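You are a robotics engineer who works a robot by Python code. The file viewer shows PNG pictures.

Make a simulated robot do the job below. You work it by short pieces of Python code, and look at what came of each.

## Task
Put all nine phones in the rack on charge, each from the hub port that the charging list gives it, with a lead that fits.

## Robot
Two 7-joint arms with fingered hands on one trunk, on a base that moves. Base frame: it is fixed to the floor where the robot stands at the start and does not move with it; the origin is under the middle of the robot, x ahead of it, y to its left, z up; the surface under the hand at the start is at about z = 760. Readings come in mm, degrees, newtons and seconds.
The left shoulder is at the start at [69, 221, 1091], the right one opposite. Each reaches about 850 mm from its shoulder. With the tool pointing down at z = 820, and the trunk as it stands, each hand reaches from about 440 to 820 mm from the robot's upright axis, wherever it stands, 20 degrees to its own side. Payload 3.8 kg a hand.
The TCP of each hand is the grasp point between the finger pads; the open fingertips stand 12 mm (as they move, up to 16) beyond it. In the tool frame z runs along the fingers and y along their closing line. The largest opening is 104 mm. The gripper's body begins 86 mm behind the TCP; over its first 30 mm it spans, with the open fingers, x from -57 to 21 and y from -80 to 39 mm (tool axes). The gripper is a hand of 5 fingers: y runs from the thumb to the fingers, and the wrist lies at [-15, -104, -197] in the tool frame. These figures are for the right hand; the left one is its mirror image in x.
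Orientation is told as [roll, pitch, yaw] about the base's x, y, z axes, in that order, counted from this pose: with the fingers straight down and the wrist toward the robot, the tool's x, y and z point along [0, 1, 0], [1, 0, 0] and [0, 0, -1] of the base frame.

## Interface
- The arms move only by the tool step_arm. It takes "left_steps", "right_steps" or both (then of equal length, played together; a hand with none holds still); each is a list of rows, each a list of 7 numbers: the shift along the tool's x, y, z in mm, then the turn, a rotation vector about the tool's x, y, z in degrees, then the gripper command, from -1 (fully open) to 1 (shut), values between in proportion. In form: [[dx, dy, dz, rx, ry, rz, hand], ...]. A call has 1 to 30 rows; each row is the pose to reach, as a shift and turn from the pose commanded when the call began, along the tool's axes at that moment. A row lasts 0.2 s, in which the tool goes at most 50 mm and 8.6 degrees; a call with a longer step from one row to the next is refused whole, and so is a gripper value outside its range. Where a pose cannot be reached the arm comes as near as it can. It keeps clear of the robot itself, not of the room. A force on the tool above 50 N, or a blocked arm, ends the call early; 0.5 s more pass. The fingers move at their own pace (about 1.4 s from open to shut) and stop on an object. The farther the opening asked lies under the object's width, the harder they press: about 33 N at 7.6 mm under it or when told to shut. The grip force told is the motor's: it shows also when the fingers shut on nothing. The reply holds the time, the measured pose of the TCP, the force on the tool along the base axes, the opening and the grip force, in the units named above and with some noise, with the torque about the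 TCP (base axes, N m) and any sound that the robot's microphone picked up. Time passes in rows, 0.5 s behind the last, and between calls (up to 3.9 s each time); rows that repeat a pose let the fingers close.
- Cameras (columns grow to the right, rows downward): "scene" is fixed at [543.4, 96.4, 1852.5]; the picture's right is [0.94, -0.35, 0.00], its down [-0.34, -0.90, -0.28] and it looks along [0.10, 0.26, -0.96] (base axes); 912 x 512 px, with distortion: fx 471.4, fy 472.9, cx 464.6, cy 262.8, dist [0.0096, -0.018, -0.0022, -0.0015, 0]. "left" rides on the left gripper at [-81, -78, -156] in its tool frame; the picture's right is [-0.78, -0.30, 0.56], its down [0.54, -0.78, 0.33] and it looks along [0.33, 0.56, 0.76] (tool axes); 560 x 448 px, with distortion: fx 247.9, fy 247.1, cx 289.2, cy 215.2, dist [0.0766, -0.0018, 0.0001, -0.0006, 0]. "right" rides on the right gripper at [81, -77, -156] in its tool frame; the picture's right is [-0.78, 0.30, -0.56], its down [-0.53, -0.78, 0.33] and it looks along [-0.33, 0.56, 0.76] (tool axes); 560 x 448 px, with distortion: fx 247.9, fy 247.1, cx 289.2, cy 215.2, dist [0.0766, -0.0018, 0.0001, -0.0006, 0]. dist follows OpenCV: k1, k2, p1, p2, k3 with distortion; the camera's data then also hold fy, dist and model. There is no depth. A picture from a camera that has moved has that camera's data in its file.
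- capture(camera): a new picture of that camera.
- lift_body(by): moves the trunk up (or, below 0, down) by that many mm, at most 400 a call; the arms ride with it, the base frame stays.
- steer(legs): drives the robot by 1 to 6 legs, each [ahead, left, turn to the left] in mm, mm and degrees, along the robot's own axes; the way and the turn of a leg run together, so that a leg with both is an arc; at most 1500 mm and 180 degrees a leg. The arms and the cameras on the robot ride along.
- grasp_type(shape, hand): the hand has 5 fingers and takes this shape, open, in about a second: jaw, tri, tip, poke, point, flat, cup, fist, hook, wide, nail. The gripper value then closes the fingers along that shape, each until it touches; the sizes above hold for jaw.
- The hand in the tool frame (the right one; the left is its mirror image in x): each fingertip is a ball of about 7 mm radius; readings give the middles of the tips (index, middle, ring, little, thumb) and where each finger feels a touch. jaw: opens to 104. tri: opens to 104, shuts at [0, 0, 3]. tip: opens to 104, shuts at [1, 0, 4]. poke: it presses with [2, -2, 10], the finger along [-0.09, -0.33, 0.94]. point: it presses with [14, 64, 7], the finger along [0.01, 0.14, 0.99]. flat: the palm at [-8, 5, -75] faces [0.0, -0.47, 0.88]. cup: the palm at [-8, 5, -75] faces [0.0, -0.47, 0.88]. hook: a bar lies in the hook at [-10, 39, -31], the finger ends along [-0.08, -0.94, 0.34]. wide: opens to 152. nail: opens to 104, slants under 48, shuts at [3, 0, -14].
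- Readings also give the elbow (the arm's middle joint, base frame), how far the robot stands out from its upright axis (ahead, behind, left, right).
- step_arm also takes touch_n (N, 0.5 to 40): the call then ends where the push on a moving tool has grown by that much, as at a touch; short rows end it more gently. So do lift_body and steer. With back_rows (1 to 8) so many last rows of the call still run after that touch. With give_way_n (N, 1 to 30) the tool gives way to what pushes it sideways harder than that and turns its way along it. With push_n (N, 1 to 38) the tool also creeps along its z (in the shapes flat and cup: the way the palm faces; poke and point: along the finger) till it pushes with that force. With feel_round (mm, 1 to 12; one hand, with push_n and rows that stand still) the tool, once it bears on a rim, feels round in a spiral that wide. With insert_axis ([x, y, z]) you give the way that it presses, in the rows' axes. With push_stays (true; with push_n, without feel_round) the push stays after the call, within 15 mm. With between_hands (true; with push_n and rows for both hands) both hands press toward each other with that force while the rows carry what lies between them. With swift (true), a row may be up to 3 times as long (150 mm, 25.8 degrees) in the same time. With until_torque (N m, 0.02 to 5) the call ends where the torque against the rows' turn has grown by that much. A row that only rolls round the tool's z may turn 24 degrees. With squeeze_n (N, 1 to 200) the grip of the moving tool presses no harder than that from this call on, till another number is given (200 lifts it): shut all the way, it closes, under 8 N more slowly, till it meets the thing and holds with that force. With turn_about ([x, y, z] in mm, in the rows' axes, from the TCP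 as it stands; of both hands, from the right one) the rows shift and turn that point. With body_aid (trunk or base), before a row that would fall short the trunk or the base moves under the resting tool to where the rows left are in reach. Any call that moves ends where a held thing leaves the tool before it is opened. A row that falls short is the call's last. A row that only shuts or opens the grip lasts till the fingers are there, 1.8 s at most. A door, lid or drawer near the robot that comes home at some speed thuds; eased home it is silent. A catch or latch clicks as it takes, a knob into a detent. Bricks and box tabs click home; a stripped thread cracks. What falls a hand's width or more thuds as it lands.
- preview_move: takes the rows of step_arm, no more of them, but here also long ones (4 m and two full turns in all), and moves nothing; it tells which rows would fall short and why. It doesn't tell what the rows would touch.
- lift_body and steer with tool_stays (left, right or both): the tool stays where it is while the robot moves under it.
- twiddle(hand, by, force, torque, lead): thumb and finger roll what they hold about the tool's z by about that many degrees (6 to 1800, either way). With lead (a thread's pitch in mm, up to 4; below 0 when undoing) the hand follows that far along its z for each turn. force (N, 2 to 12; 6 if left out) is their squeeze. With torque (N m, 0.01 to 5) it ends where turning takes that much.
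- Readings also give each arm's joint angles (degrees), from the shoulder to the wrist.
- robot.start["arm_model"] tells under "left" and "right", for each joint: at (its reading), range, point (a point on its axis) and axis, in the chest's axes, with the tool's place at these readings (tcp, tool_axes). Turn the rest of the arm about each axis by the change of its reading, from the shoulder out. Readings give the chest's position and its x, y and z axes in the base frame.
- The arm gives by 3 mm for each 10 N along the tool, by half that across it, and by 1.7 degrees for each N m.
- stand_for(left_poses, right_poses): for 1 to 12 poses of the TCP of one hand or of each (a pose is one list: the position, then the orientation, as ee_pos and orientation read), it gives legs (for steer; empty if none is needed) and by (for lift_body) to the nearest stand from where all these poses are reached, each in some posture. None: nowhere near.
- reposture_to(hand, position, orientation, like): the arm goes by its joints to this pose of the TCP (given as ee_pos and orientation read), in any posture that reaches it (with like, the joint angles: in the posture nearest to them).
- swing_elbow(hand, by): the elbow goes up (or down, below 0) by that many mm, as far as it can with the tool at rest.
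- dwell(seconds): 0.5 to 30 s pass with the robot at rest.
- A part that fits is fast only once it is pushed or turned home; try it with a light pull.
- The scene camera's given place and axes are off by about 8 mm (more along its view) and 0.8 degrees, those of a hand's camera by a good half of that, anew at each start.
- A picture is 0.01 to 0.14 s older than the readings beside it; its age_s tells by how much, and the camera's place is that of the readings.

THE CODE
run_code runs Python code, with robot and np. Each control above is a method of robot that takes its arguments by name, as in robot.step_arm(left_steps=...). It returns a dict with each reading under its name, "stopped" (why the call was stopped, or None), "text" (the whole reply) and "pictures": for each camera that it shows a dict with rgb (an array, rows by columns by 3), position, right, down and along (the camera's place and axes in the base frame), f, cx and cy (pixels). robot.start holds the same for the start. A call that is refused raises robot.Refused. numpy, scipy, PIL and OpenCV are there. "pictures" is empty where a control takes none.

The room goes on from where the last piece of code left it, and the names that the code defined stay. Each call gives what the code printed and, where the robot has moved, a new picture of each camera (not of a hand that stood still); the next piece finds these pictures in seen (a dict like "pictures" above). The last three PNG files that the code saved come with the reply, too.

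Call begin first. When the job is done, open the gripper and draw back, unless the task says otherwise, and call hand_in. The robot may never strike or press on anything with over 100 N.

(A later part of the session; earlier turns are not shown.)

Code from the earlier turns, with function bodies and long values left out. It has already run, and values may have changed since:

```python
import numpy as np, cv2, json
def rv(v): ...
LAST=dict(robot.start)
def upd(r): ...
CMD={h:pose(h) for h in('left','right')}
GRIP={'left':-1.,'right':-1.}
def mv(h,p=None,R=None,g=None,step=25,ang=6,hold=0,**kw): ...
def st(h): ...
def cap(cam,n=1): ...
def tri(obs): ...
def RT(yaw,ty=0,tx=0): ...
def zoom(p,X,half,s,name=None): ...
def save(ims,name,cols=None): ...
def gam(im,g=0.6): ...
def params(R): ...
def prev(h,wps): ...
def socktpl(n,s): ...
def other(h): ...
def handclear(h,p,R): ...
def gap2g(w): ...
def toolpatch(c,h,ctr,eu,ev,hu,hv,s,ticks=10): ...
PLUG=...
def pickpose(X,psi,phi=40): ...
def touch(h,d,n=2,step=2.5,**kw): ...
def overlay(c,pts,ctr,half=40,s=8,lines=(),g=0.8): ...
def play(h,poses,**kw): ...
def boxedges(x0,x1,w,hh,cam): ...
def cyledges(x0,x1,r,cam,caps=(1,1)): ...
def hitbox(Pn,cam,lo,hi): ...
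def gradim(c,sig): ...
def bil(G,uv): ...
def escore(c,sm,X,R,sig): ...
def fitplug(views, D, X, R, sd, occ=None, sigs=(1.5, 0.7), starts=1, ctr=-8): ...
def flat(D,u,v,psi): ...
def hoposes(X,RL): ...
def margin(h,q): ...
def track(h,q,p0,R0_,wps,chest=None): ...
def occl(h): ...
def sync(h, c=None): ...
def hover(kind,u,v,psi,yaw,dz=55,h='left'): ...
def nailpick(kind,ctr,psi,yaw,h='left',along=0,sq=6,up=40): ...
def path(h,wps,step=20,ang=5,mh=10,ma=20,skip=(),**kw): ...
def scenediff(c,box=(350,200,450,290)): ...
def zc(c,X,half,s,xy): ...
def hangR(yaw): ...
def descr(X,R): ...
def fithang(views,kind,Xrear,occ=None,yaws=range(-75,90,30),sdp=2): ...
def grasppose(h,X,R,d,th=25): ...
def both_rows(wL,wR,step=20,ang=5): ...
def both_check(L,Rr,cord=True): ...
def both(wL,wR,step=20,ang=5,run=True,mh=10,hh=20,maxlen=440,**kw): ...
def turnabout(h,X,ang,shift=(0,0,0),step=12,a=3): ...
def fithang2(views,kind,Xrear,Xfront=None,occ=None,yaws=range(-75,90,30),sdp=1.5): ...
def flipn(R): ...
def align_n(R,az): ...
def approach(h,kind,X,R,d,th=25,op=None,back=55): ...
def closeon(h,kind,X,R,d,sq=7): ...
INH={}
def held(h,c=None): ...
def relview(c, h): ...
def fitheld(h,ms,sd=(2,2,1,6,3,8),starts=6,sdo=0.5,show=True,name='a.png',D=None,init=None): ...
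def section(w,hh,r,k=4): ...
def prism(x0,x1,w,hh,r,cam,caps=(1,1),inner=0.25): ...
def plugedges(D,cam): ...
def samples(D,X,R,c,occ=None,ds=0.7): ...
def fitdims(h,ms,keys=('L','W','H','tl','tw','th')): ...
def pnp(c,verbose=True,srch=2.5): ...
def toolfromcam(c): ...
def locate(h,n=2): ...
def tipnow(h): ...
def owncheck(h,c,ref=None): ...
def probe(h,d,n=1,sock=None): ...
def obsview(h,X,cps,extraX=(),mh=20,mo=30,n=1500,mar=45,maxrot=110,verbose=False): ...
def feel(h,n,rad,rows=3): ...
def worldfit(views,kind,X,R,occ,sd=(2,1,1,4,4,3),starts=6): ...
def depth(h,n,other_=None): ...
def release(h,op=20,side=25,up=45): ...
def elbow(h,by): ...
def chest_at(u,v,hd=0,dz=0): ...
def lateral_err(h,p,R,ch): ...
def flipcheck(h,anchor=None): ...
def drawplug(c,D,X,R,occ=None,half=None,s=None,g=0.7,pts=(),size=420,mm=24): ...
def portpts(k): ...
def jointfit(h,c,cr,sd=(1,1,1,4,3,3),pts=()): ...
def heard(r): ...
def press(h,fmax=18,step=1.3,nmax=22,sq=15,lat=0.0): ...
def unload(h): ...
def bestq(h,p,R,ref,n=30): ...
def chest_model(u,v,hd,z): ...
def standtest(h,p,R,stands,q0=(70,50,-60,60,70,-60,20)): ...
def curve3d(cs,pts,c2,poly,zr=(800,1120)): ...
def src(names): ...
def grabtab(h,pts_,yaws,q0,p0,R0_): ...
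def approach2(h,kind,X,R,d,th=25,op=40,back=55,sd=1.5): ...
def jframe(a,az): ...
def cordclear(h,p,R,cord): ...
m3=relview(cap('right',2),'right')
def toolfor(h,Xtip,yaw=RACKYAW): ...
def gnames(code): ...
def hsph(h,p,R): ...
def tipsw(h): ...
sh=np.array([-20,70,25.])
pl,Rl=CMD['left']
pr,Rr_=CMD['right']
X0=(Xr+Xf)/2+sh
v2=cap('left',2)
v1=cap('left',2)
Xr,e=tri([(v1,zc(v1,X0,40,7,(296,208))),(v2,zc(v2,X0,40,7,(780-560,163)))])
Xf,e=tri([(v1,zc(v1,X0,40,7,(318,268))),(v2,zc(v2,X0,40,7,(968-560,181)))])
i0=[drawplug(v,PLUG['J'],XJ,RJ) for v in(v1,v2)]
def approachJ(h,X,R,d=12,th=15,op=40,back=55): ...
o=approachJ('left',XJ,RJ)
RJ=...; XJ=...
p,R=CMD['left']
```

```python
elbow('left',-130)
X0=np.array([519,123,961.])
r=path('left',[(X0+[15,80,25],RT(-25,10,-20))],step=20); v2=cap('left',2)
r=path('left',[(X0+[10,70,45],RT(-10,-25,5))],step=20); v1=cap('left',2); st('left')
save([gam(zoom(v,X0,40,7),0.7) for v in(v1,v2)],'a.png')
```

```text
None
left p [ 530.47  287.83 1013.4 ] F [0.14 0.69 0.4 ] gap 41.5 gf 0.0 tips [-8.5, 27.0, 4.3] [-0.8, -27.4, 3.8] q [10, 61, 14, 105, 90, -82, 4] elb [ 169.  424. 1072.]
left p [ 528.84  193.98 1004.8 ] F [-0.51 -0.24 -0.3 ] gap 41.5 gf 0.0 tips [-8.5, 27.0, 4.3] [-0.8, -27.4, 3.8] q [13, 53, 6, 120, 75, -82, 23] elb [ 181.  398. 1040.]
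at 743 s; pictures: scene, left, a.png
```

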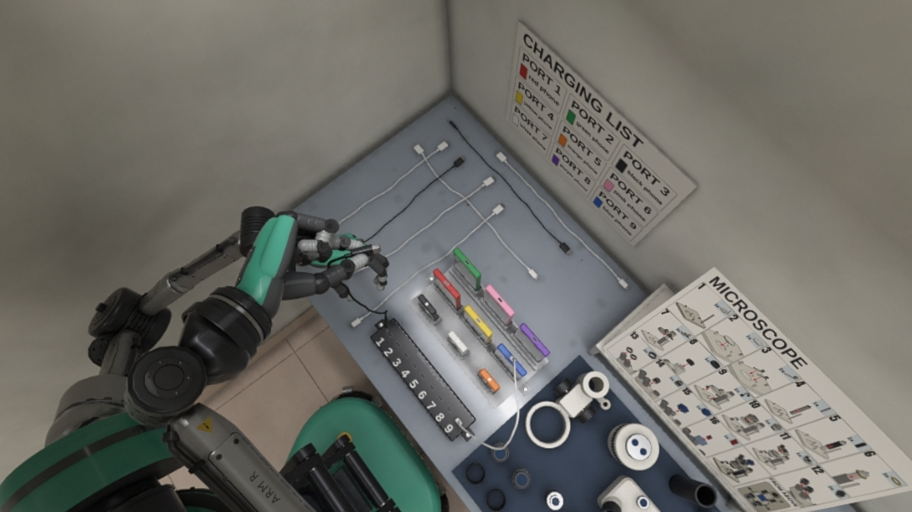

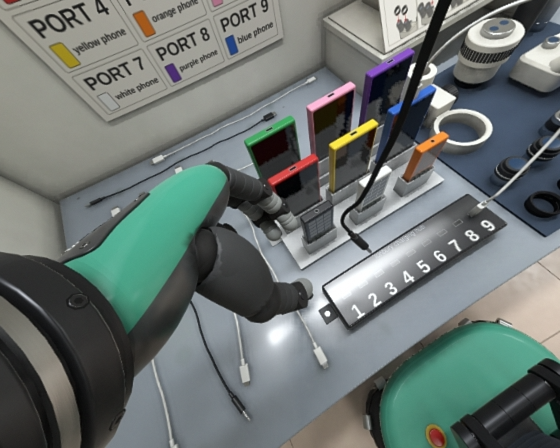

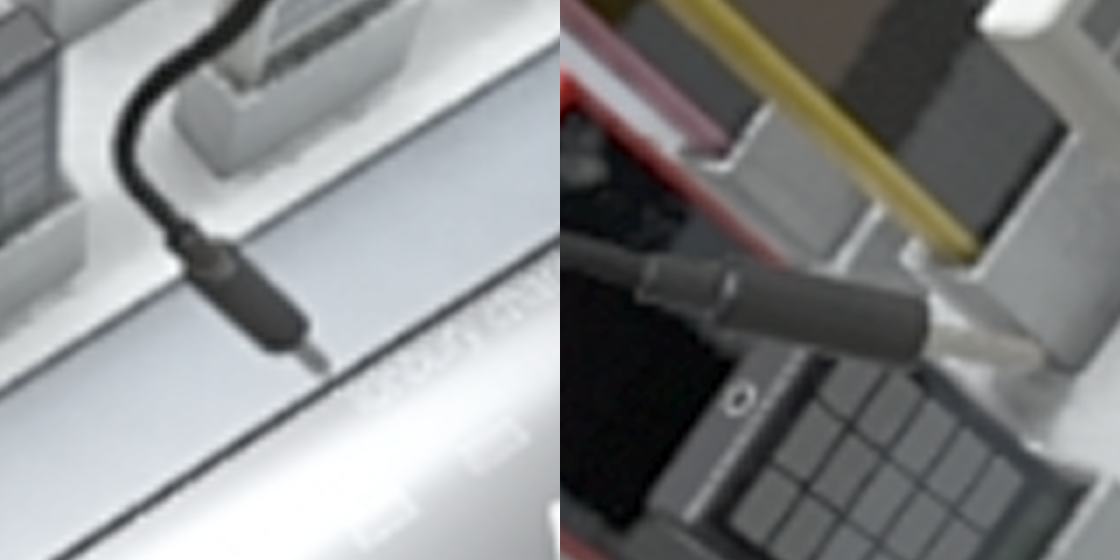

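```python
Xr,e=tri([(v1,zc(v1,X0,40,7,(211,263))),(v2,zc(v2,X0,40,7,(730-560,297)))]); print(Xr,e)
Xf,e=tri([(v1,zc(v1,X0,40,7,(285,329))),(v2,zc(v2,X0,40,7,(918-560,330)))]); print(Xf,e,np.linalg.norm(Xf-Xr))
XJ,RJ=fithang2([v1,v2],'J',Xr,Xf,sdp=0.7)
i0=[drawplug(v,PLUG['J'],XJ,RJ) for v in(v1,v2)]
RJ=jframe(RJ[:,0],-28)
o=approachJ('left',XJ,RJ,th=14)
if o: XJ,RJ,im=o; save(i0+[im],'a.png')
```

```text
[524.11 130.85 967.67] [0.3, 0.3]
[515.4  123.1  951.16] [0.5, 0.7] 20.214041920877
[(443, ' yaw -8.8'), (443, ' yaw -8.8'), (442, ' yaw -8.8')]
front [514.5 123.7 952. ] axis [-0.54 -0.38 -0.75] yaw -9.5
grasp [523.31 129.77 962.82] [-21.33 -51.31  22.2 ]
in [ 0.02 -0.69 -0.76  0.    0.    0.  ] 0.81
tips in plug frame [[-9.9, 0.7, 27.7], [-10.3, -0.6, -27.5]]
left p [521.45 129.72 962.2 ] F [-0.24  0.51 -0.3 ] gap 41.5 gf 0.1 tips [-8.5, 27.0, 4.3] [-0.8, -27.4, 3.8] q [30, 39, -11, 91, 94, -96, 7] elb [ 249.  343. 1010.]
at 748 s; pictures: scene, right, left, a.png
```

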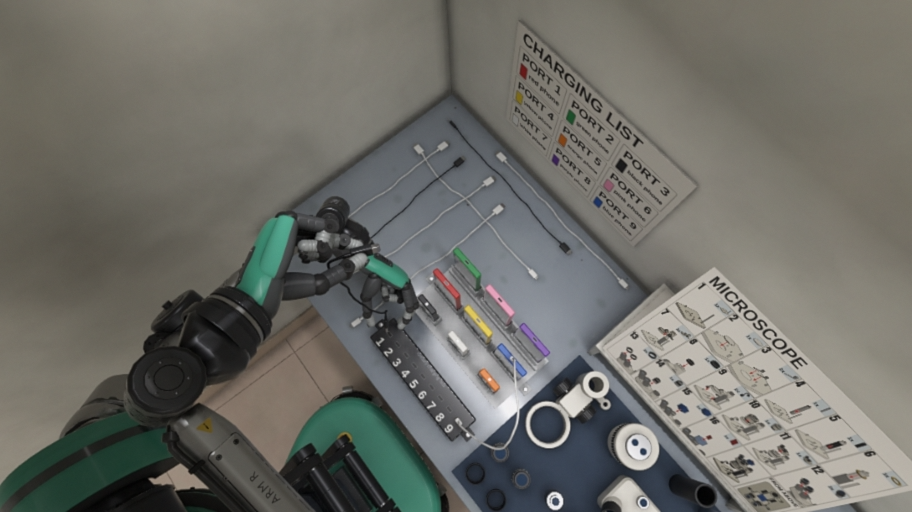

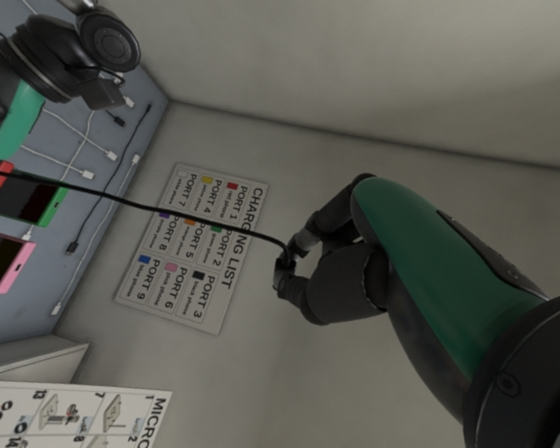

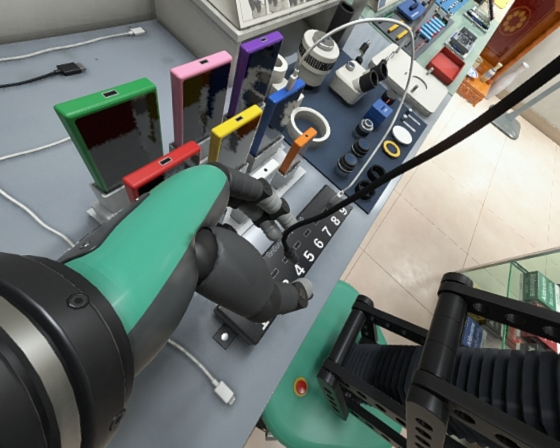

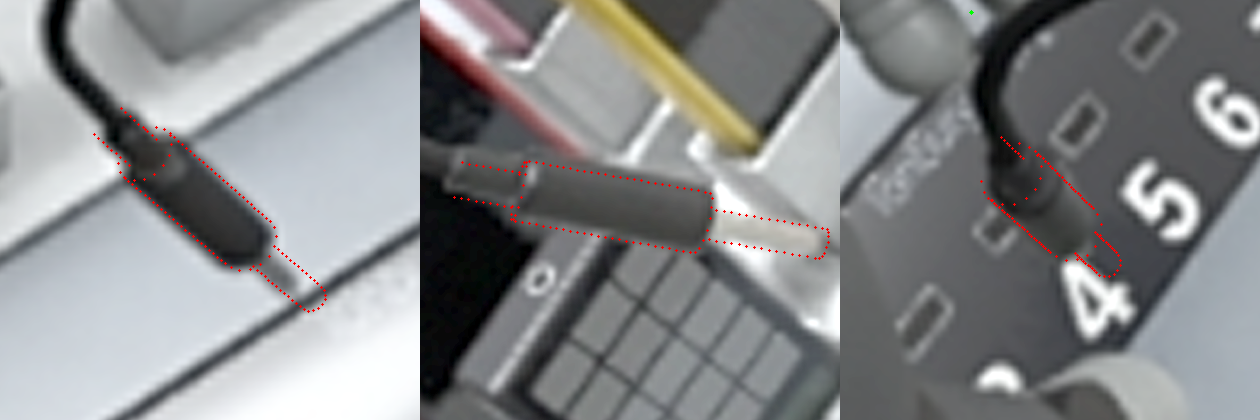

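```python
mid=XJ-RJ[:,0]*10.4; RJ=jframe([-0.46,-0.38,-0.8],-28); XJ=mid+RJ[:,0]*10.4
pg,Rg=grasppose('left',XJ,RJ,13,13); mv('left',pg,Rg,g=gap2g(22),step=3,hold=3)
closeon('left','J',XJ,RJ,13,sq=7); print(LAST['left_fingertips'])
ims=[]
for i in range(3):
    m=relview(cap('left',2),'left'); ims.append(gam(zoom(m,np.array([0,0,-3.]),28,8),0.5)); upd(robot.dwell(seconds=4)); print(LAST['left_finger_gap'],LAST['left_gripper_force'],LAST['left_fingertips'][:2],LAST['left_fingertips'][4])
save(ims,'a.png')
```

```text
left p [520.98 131.69 965.4 ] F [ 0.87 -0.53 -0.4 ] gap 0.1 gf 5.0 tips [-9.2, 8.1, 3.3] [0.3, -6.1, 2.0] q [26, 40, -9, 96, 92, -92, 7] elb [ 237.  353. 1008.]
[[-9.2, 8.1, 3.3], [9.0, 0.7, 2.1], [24.4, -6.0, -62.9], [36.6, -6.4, -69.5], [0.3, -6.1, 2.0]]
0.1 4.7 [[-9.2, 8.1, 3.3], [9.0, 0.7, 2.1]] [0.3, -6.1, 2.0]
0.1 4.8 [[-9.2, 8.1, 3.3], [8.9, 1.1, 2.7]] [0.3, -6.1, 2.0]
0.1 5.0 [[-9.2, 8.1, 3.3], [9.3, 1.1, 1.6]] [0.3, -6.1, 2.0]
at 765 s; pictures: scene, left, a.png
```

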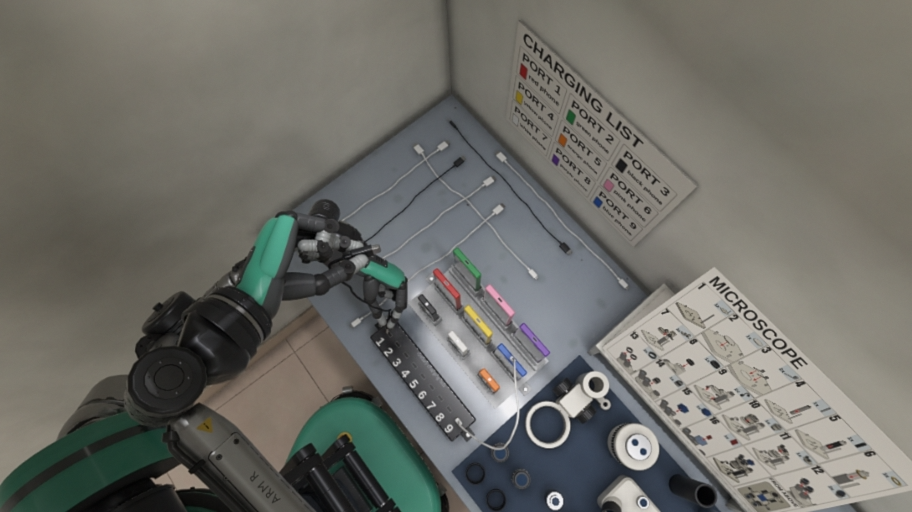

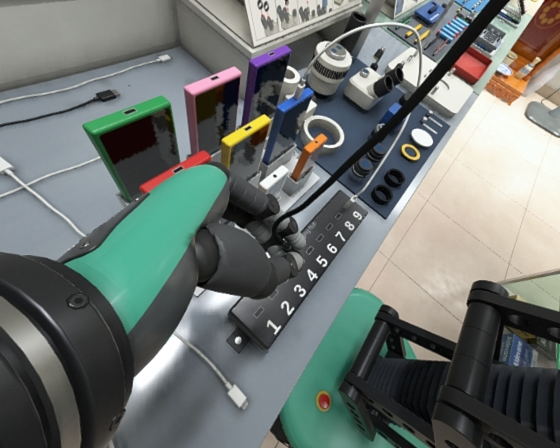

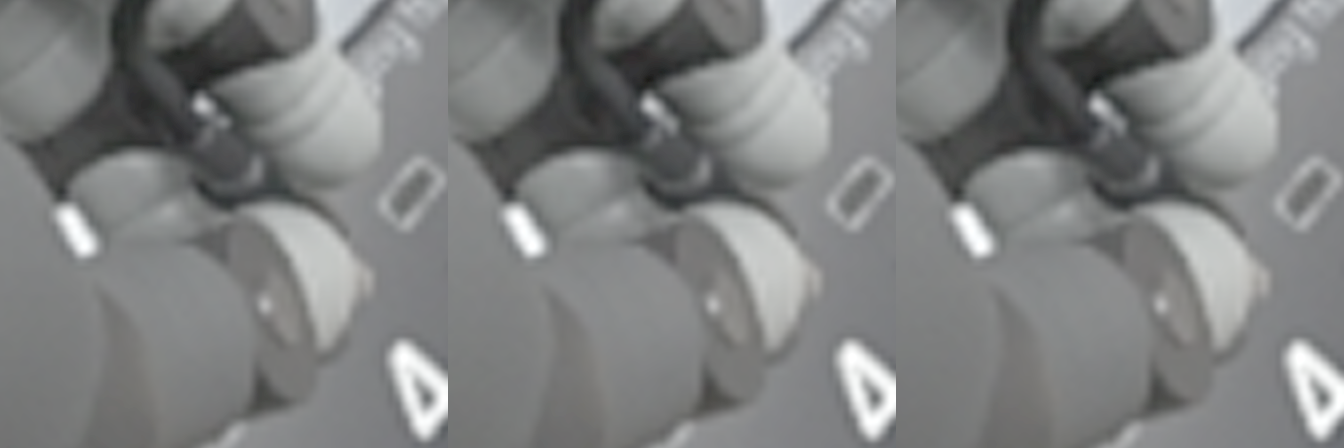

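```python
ims=ims[-1:]
for sq in(10,14):
    mv('left',g=1,hold=4,squeeze_n=sq); upd(robot.dwell(seconds=2))
    m=relview(cap('left',2),'left'); ims.append(gam(zoom(m,np.array([0,0,-3.]),28,8),0.5)); print(LAST['left_finger_gap'],LAST['left_gripper_force'],LAST['left_fingertips'][:2],LAST['left_fingertips'][4])
print([k for k in LAST if k.startswith('left')]); print({k:LAST[k] for k in LAST if 'touch' in k or 'feel' in k})
save(ims,'a.png')
```

```text
0.1 7.4 [[-8.1, 3.4, 2.4], [9.3, 1.1, 1.6]] [0.1, -2.7, 1.7]
0.1 9.8 [[-7.7, 3.1, 3.1], [9.3, 1.1, 1.6]] [0.4, 0.7, 0.4]
['left_ee_pos', 'left_orientation', 'left_ft_force', 'left_wrist_torque', 'left_finger_gap', 'left_gripper_force', 'left_shape', 'left_fingertips', 'left_joint angles', 'left_elbow', 'left_mean force', "left joints allow a turn about the tool's z of", 'left_touch', 'left hand out of reach, approached as far as the arm can']
{'left_touch': [[-6.5, 6.5, -1.1], [2.5, 4.5, 0.6], None, None, [1.2, 2.4, 0.8]], 'right_touch': [[1.6, 2.4, 3.9], None, None, None, [1.6, -5.9, 3.9]], 'the right tool went since the first touch': [0.4, 0.3, -2.3]}
at 771 s; pictures: scene, a.png
```

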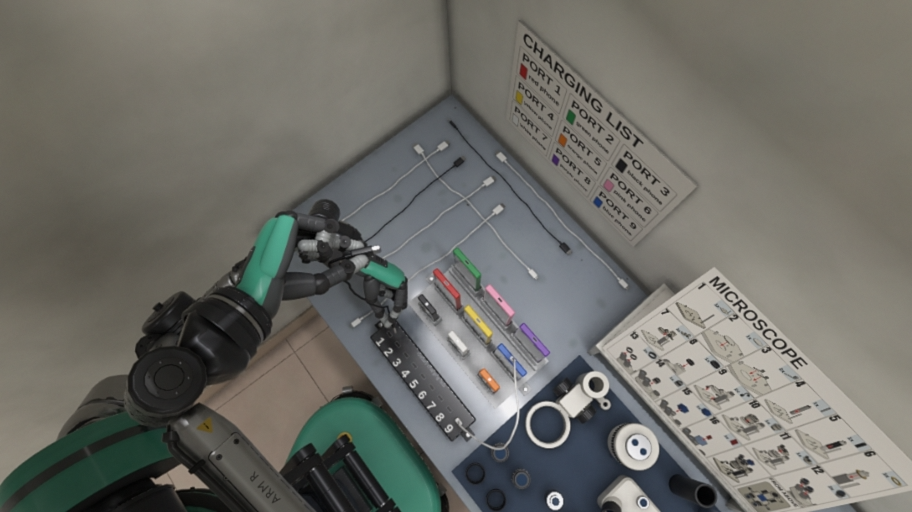

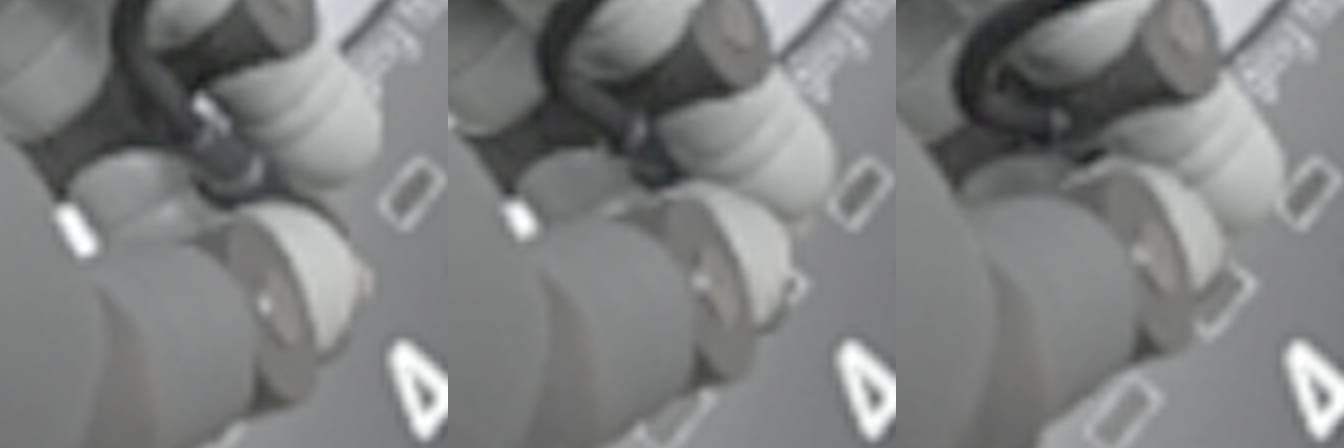

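```python
mv('left',g=gap2g(45),hold=4)
p,R=CMD['left']; r=path('left',[(p+RJ[:,1]*60+[0,20,15],R),(np.array([540,300,1000.]),RT(-15,-20,0))],step=12)
upd(robot.grasp_type(shape='tip',hand='left')); GRIP['left']=-1; mv('left',g=gap2g(40),hold=2)
r=path('right',[((570,200,1335),RT(70,-55))],step=10); upd(robot.dwell(seconds=4))
v1=cap('left',2); cs=cap('scene',2); st('left'); st('right')
```

```text
left p [540.32 299.6  998.7 ] F [ 0.5  -0.39  0.6 ] gap 39.8 gf 0.0 tips [0.3, 26.4, 4.2] [-0.2, -27.8, 3.2] q [6, 55, 18, 108, 81, -81, 1] elb [ 161.  407. 1049.]
right p [ 570.29  201.45 1335.3 ] F [-1.06 -0.58 -0.3 ] gap 2.1 gf 6.7 tips [2.8, 7.4, 4.1] [0.0, -10.3, 2.9] q [137, -18, -88, 59, 75, -68, -2] elb [ 321. -158. 1383.]
at 787 s; pictures: scene, right, left
```

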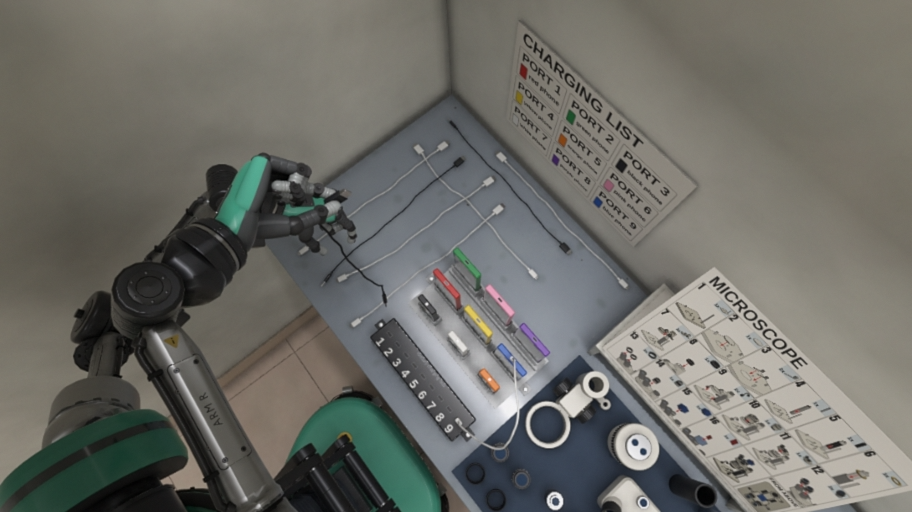

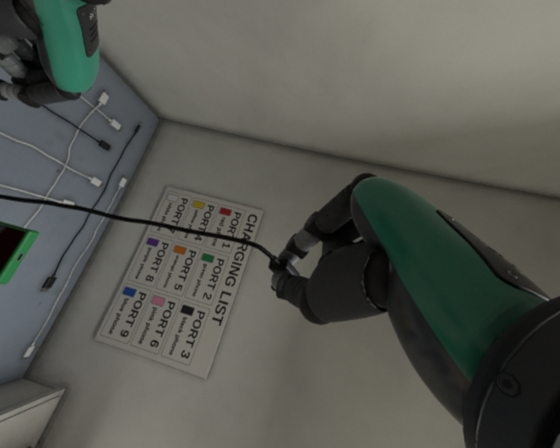

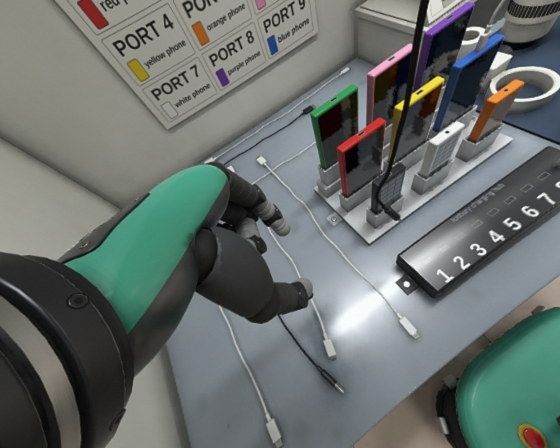

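```python
m=relview(cap('right',3),'right')
save([gam(zoom(q_,np.array([0,0,0.]),30,8),0.55) for q_ in(m3,m)],'a.png')
X,Rin,k_=INH['right']; piv=X-Rin[:,0]*13; out=[]
for a in(0,-20,-40,-60,-80,20):
    Rn=rv(np.array([0,a,0.]))@Rin; X1,R1,x,s_=fitplug([m],PLUG['B'],piv+Rn[:,0]*13,Rn,[2,1.5,1,3,3,8],m['occ'],(2,1.2,0.7),starts=2,ctr=-13)
    out.append((sum([escore(m,samples(PLUG['B'],X1,R1,m,m['occ']),X1,R1,0.7)]),X1,R1)); print(a,round(out[-1][0]),round(s_,2),X1,R1[:,0])
out.sort(key=lambda a:-a[0]); save([drawplug(m,PLUG['B'],o[1],o[2],m['occ']) for o in out[:2]],'b.png')
```

```text
0 142 1.32 [-9.67 -1.86  8.88] [-0.85  0.07  0.52]
-20 139 1.52 [-10.15  -2.2    8.97] [-0.86  0.04  0.5 ]
-40 134 1.61 [-11.55  -3.63   7.9 ] [-0.91 -0.04  0.42]
-60 120 1.41 [-12.32  -4.59   5.59] [-0.96 -0.12  0.24]
-80 133 1.34 [-11.63  -5.33   3.47] [-0.97 -0.21  0.09]
20 144 0.89 [ 0.59  0.75 13.89] [-0.11  0.19  0.97]
at 789 s; pictures: a.png, b.png
```

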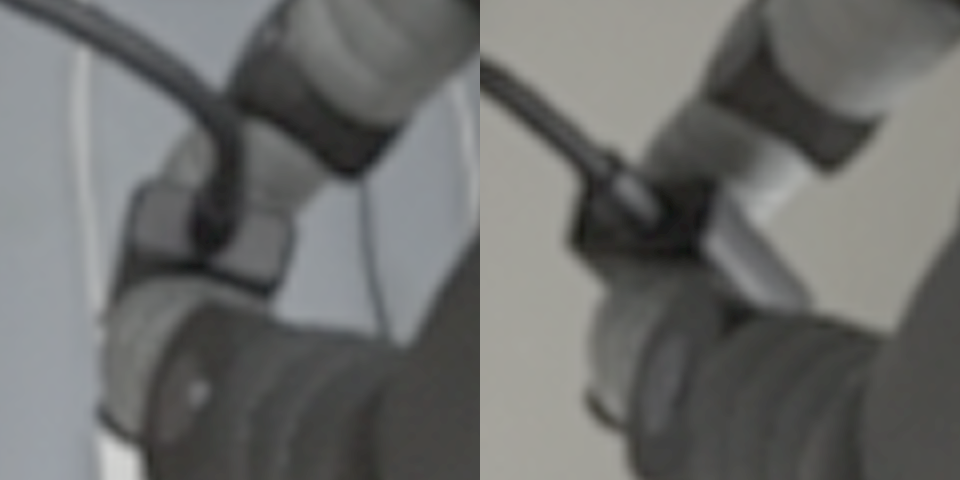

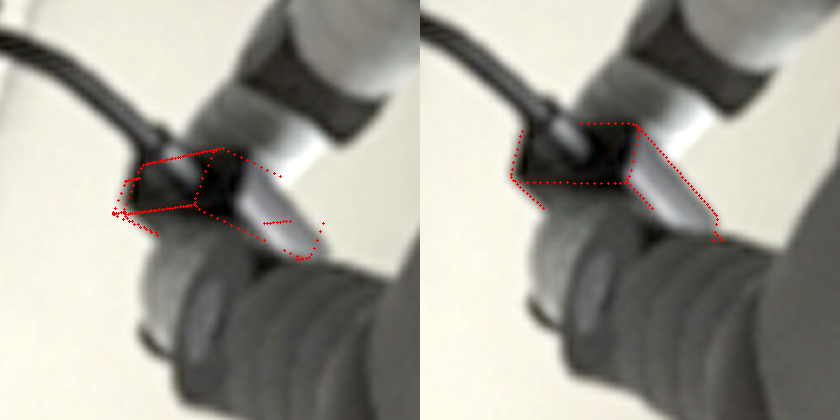

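```python
INH['right']=(out[1][1],out[1][2],'B') if out[1][2][0,0]<-0.7 else INH['right']
X0,e=tri([(v1,(393,215)),(cs,(385,300))]); print(X0,e)
r=path('left',[(X0+[15,80,25],RT(-25,10,-20))],step=20); v2=cap('left',2)
r=path('left',[(X0+[10,70,45],RT(-10,-25,5))],step=20); v1=cap('left',2); st('left')
save([gam(zoom(v,X0,40,7),0.7) for v in(v1,v2)],'a.png')
```

```text
[545.32 177.94 913.99] [0.9, 0.4]
left p [554.58 250.73 958.9 ] F [ 0.01  0.32 -0.7 ] gap 39.8 gf 0.1 tips [0.3, 26.4, 4.2] [-0.2, -27.8, 3.2] q [12, 49, 8, 107, 74, -81, 9] elb [ 180.  387. 1027.]
at 793 s; pictures: scene, left, a.png
```

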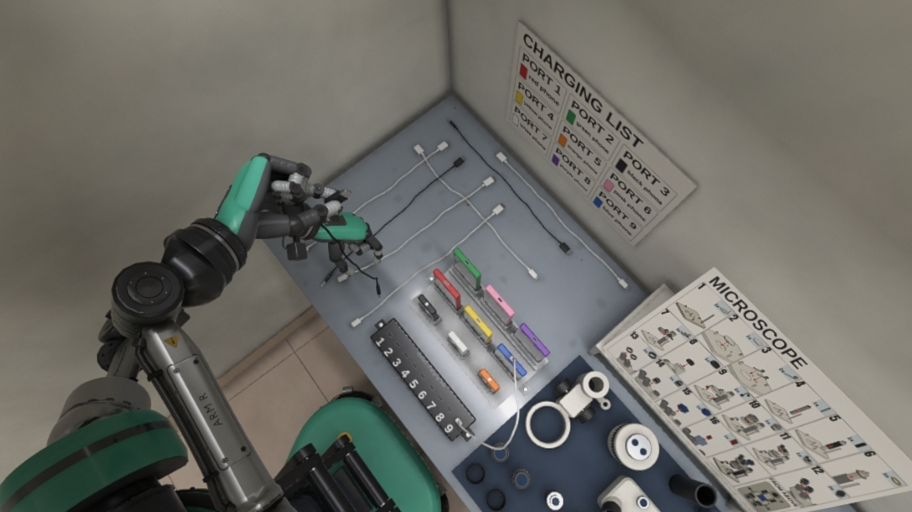

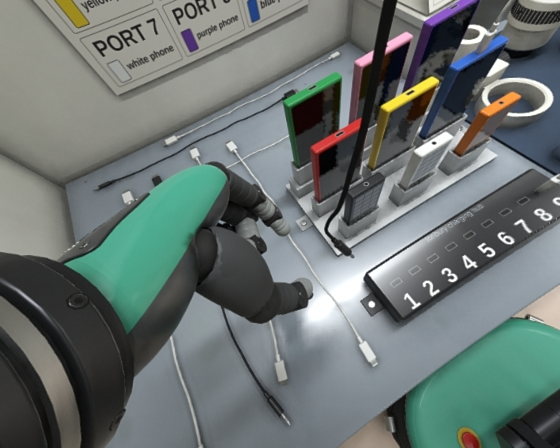

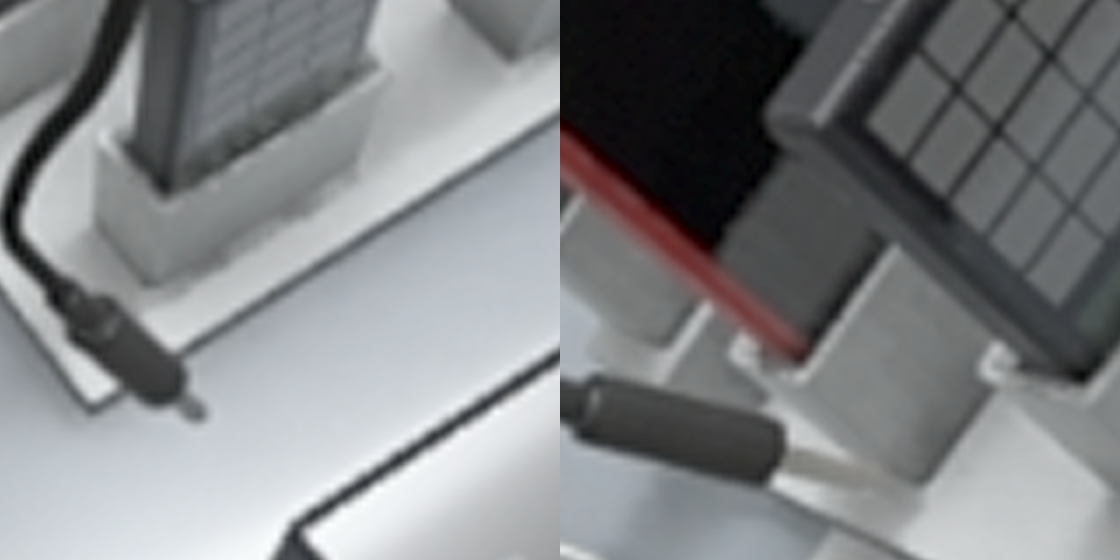

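```python
Xr,e=tri([(v1,zc(v1,X0,40,7,(96,323))),(v2,zc(v2,X0,40,7,(590-560,405)))]); print(Xr,e)
Xf,e=tri([(v1,zc(v1,X0,40,7,(163,383))),(v2,zc(v2,X0,40,7,(774-560,453)))]); print(Xf,e,np.linalg.norm(Xf-Xr))
X0=(Xr+Xf)/2
upd(robot.dwell(seconds=4))
r=path('left',[(X0+[15,80,25],RT(-25,10,-20))],step=20); v2=cap('left',2)
r=path('left',[(X0+[10,70,45],RT(-10,-25,5))],step=20); v1=cap('left',2)
save([gam(zoom(v,X0,40,7),0.7) for v in(v1,v2)],'a.png')
```

```text
[549.7  205.06 928.28] [0.7, 0.8]
[543.27 197.89 909.01] [0.6, 0.8] 21.549034818306307
at 802 s; pictures: scene, left, a.png
```

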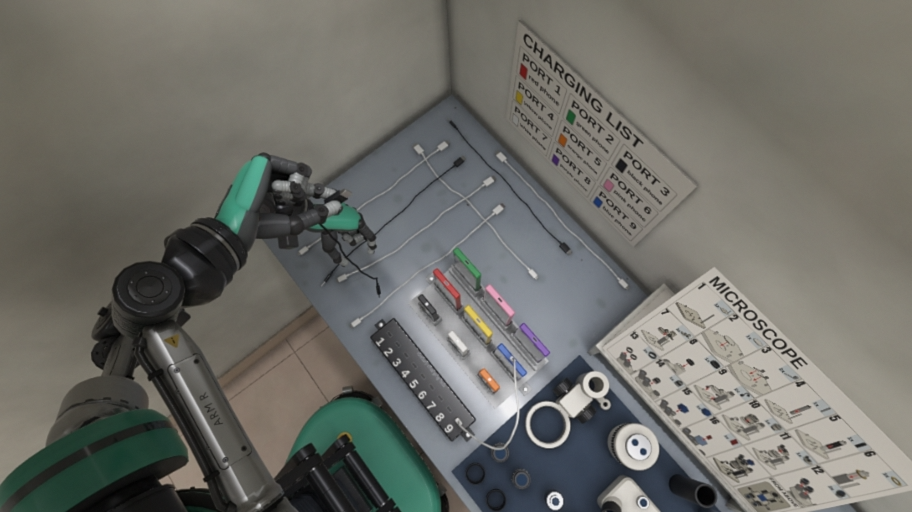

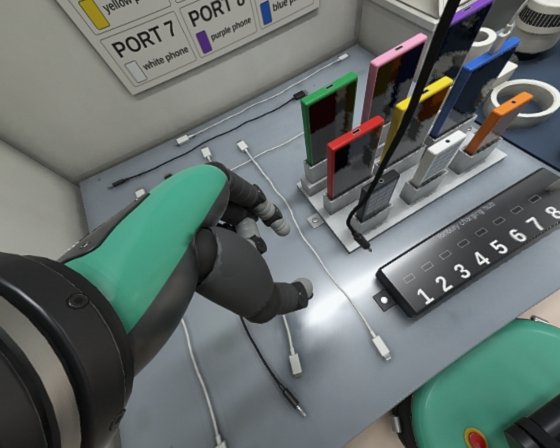

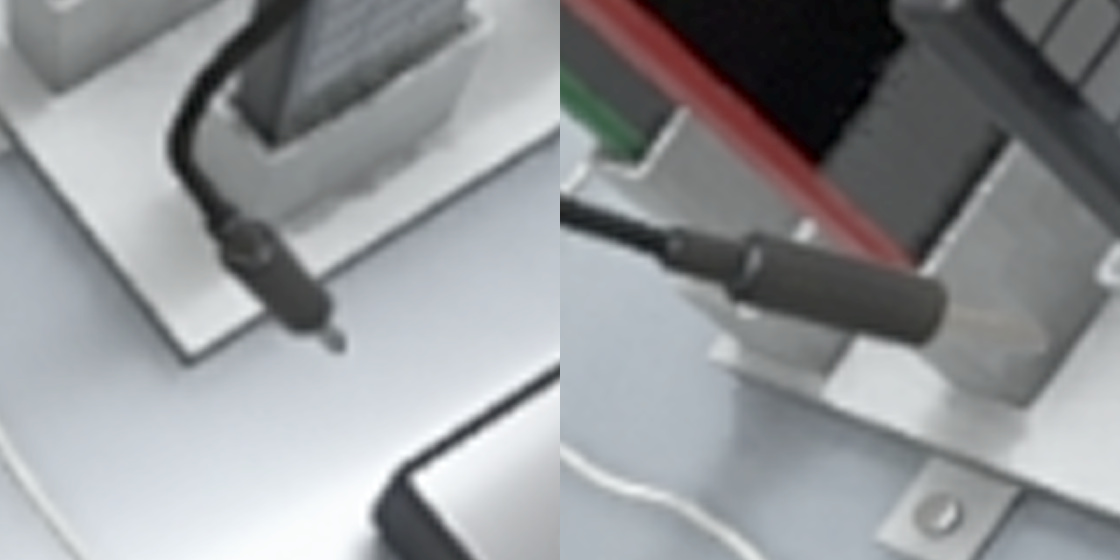

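```python
Xr,e=tri([(v1,zc(v1,X0,40,7,(249,249))),(v2,zc(v2,X0,40,7,(753-560,267)))]); print(Xr,e)
Xf,e=tri([(v1,zc(v1,X0,40,7,(307,310))),(v2,zc(v2,X0,40,7,(934-560,311)))]); print(Xf,e,np.linalg.norm(Xf-Xr))
RJ=jframe(Xf-Xr,-25); XJ=(Xr+Xf)/2+RJ[:,0]*10.4
def PC(h): return np.array([-0.95 if h=='left' else 0.95,-0.5,3.6])
def nudge(h,dt,g=None,hold=1,**kw):
    # shift along the tool's own axes, without re-syncing to noisy readings
    p,R=CMD[h]; g=GRIP[h] if g is None else g; dt=np.asarray(dt,float); n=max(1,int(np.ceil(np.linalg.norm(dt)/3)))
    rows=[[*map(float,dt*i/n),0,0,0,float(g)] for i in range(1,n+1)]; rows+=[rows[-1]]*hold
    r=upd(robot.step_arm(**{h+'_steps':rows},**kw)); GRIP[h]=g; CMD[h]=(p+R@dt,R); return r
def centre(h,kind,X,R,d,its=3,tol=0.35,sd=1.2):
    # X,R: hanging plug in the world; returns it in the tool frame
    D=PLUG[kind]; p,Rt=CMD[h]; Xt,Rin=Rt.T@(X-p),Rt.T@R; ims=[]
    for i in range(its):
        m=relview(cap(h,3),h)
        Xt,Rin,x,s_=fitplug([m],D,Xt,Rin,[0.2,sd,sd*0.6,0 if kind=='J' else 3,0 if kind=='J' else 1,0 if kind=='J' else 1.5],m['occ'],(1.5,0.7),starts=3); sd=0.7
        off=(PC(h)-Xt)@Rin-[-d,0,0]; print('off',off.round(2),'score',round(s_,2)); ims.append(drawplug(m,D,Xt,Rin,m['occ'],pts=[PC(h)+[0,8,0],PC(h)+[0,-8,0]],mm=18))
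        if abs(off[1])<tol and abs(off[0])<1 and abs(off[2])<1.5: break
        if i<its-1: dt=-Rin@off; nudge(h,dt,hold=2); Xt=Xt-dt
    INH[h]=(Xt,Rin,kind); return ims
o=approachJ('left',XJ,RJ,th=23)
if o:
    XJ,RJ,im=o; mv('left',g=gap2g(24),hold=3); ims=centre('left','J',XJ,RJ,12); save([im]+ims,'a.png')
```

```text
[550.14 205.1  926.47] [0.4, 0.5]
[543.56 197.96 908.12] [0.3, 0.4] 20.76254921627763
grasp [549.15 203.98 920.76] [-20.11 -49.46  11.24]
in [-0.07  0.4   0.22  0.    0.    0.  ] 1.37
tips in plug frame [[-11.2, -2.8, 25.1], [-11.9, -3.0, -29.1]]
left p [546.97 202.79 922.  ] F [0.77 0.36 0.  ] gap 39.8 gf 0.1 tips [0.3, 26.4, 4.2] [-0.2, -27.8, 3.2] q [22, 40, -1, 84, 92, -90, -5] elb [ 222.  352. 1001.]
off [ 0.06 -2.95 -1.37] score 1.34
off [0.01 0.55 0.07] score 1.33
off [-0.   -0.45  0.25] score 1.32
at 809 s; pictures: scene, left, a.png
```

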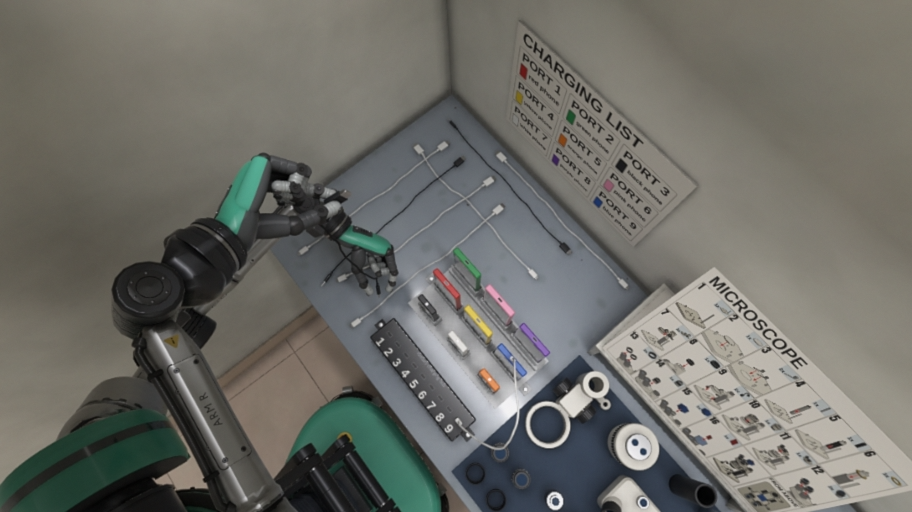

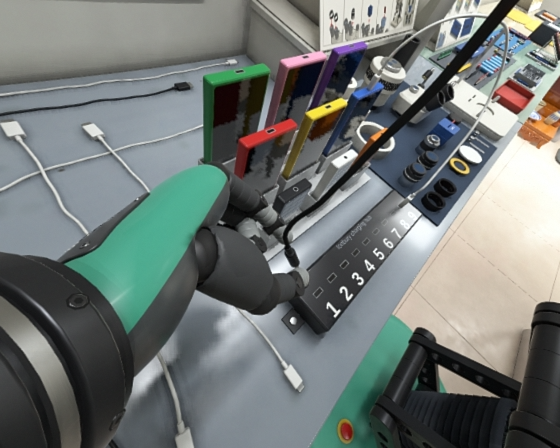

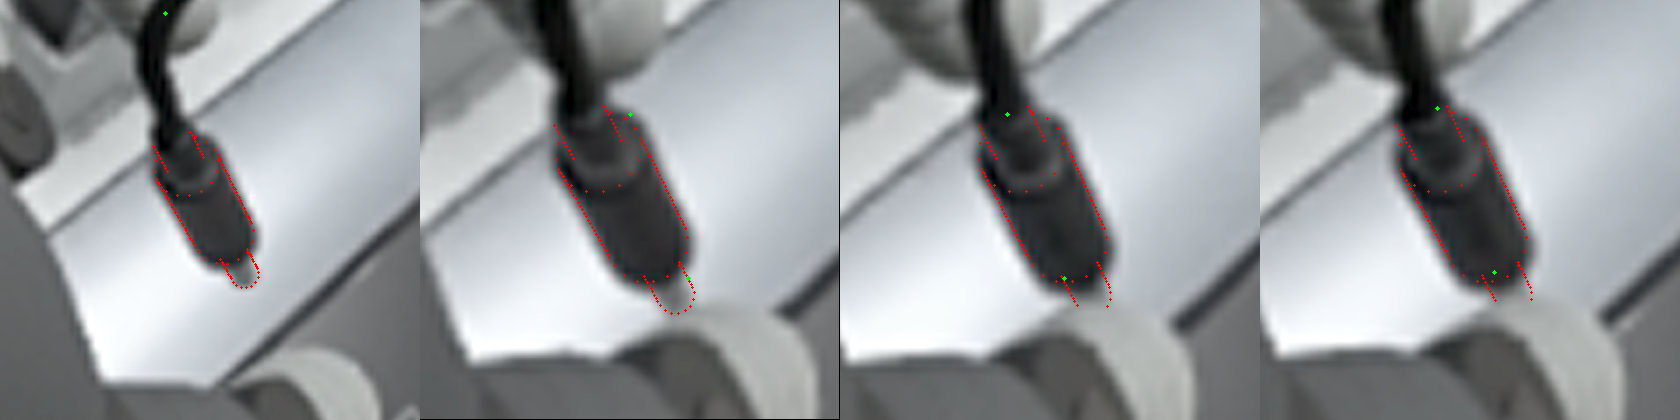

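```python
nudge('left',[0,0,0],g=1,hold=6,squeeze_n=7); ims=[]
def look(h,half=22,s=9):
    m=relview(cap(h,3),h); X,R,k=INH[h]
    X1,R1,x,s_=fitplug([m],PLUG[k],X,R,[0.1,1,1,0,0,0],m['occ'],(1.2,0.7),starts=2)
    print(LAST[h+'_finger_gap'],LAST[h+'_gripper_force'],LAST[h+'_fingertips'][0],LAST[h+'_fingertips'][4],LAST.get(h+'_touch'),'shift',x[:3].round(2))
    return drawplug(m,PLUG[k],X,R,m['occ'],mm=18)
ims.append(look('left')); upd(robot.dwell(seconds=5)); ims.append(look('left'))
save(ims,'a.png')
```

```text
3.7 7.1 [-1.7, 7.9, 4.1] [0.0, -9.4, 2.6] [[0.2, 3.5, 3.2], None, None, None, [-0.1, -5.1, 3.7]] shift [-0.    1.26  0.42]
3.4 7.5 [-1.7, 7.9, 4.1] [-1.8, -9.7, 3.5] [[-1.1, 2.9, 3.9], None, None, None, [-0.4, -4.9, 3.1]] shift [-0.    0.62 -0.02]
at 816 s; pictures: scene, left, a.png
```

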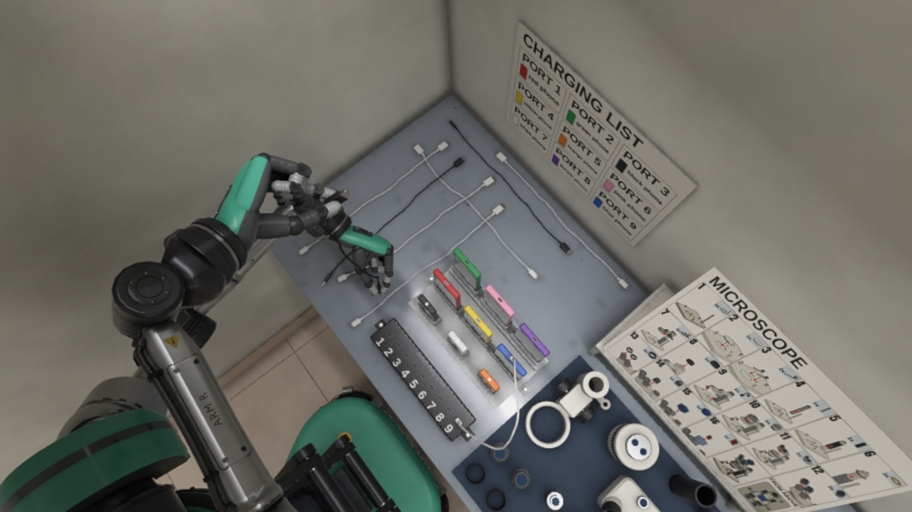

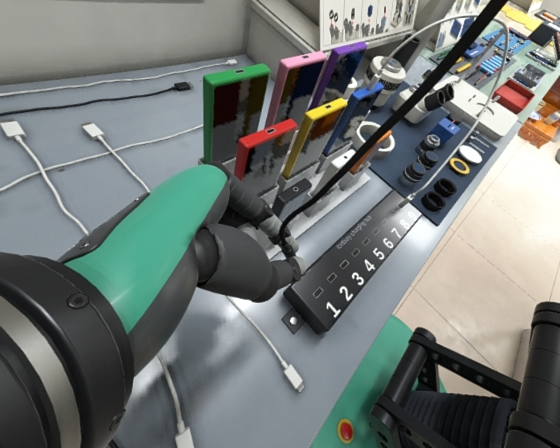

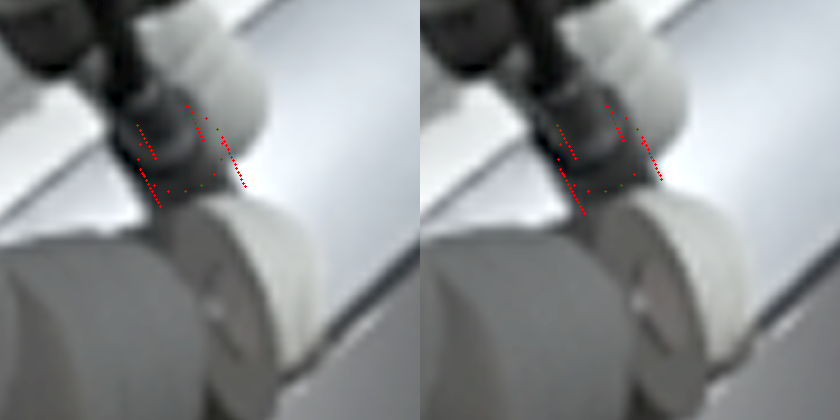

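```python
wL=[((570,230,980),RT(-20,-35,5)),((660,170,1110),RT(-15,-25)),((690,80,1200),RT(-15,-25))]
wR=[((600,110,1310),RT(55,-35)),((690,-40,1230),RT(30,0,-30)),((751,-30,1175),RT(20,0,-60))]
r=both(wL,wR,step=20); st('left'); st('right')
if r is not None:
    j1=relview(cap('right',2),'left'); j0=relview(cap('left',2),'left')
    r=path('left',[((690,80,1200),RT(-62,-10))],ang=6)
    j2=relview(cap('right',2),'left'); j3=relview(cap('left',2),'left')
    X,R=fitheld('left',[j1,j2,j3],sd=(2,2,2,8,10,8),starts=10,sdo=0.6); st('left')
```

```text
left p [ 689.4    77.86 1198.3 ] F [ 0.41 -0.04 -0.5 ] gap 3.2 gf 7.4 tips [-1.2, 8.0, 3.3] [-1.8, -9.7, 3.5] q [77, 26, -25, 79, 64, -95, 25] elb [ 387.  279. 1144.]
right p [ 750.72  -28.53 1175.5 ] F [ 1.33 -0.16 -0.3 ] gap 1.2 gf 7.0 tips [1.8, 6.1, 4.1] [0.9, -11.1, 2.9] q [86, 31, -82, 98, -12, -46, 91] elb [ 385. -402. 1164.]
fits [(-906, [9.2, -0.2, 22.3]), (-903, [9.1, -0.2, 22.3]), (-903, [9.1, -0.1, 22.3])] delta [-3.96  1.02  1.83  0.    2.59  1.23] offs [ 0.01 -0.2  -0.26 -0.04  0.69 -0.01]
tip [ 9.23 -0.18 22.32] axis [ 0.41 -0.05  0.91] n [0.02 1.   0.04] pinch [-8.4  -1.99 -1.72]
left p [ 690.9    79.98 1200.6 ] F [ 0.49 -0.71 -0.4 ] gap 3.2 gf 7.4 tips [-1.2, 8.0, 3.3] [-1.8, -9.7, 3.5] q [92, 17, -30, 48, 74, -105, -31] elb [ 415.  233. 1214.]
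at 824 s; pictures: scene, right, left, a.png
```

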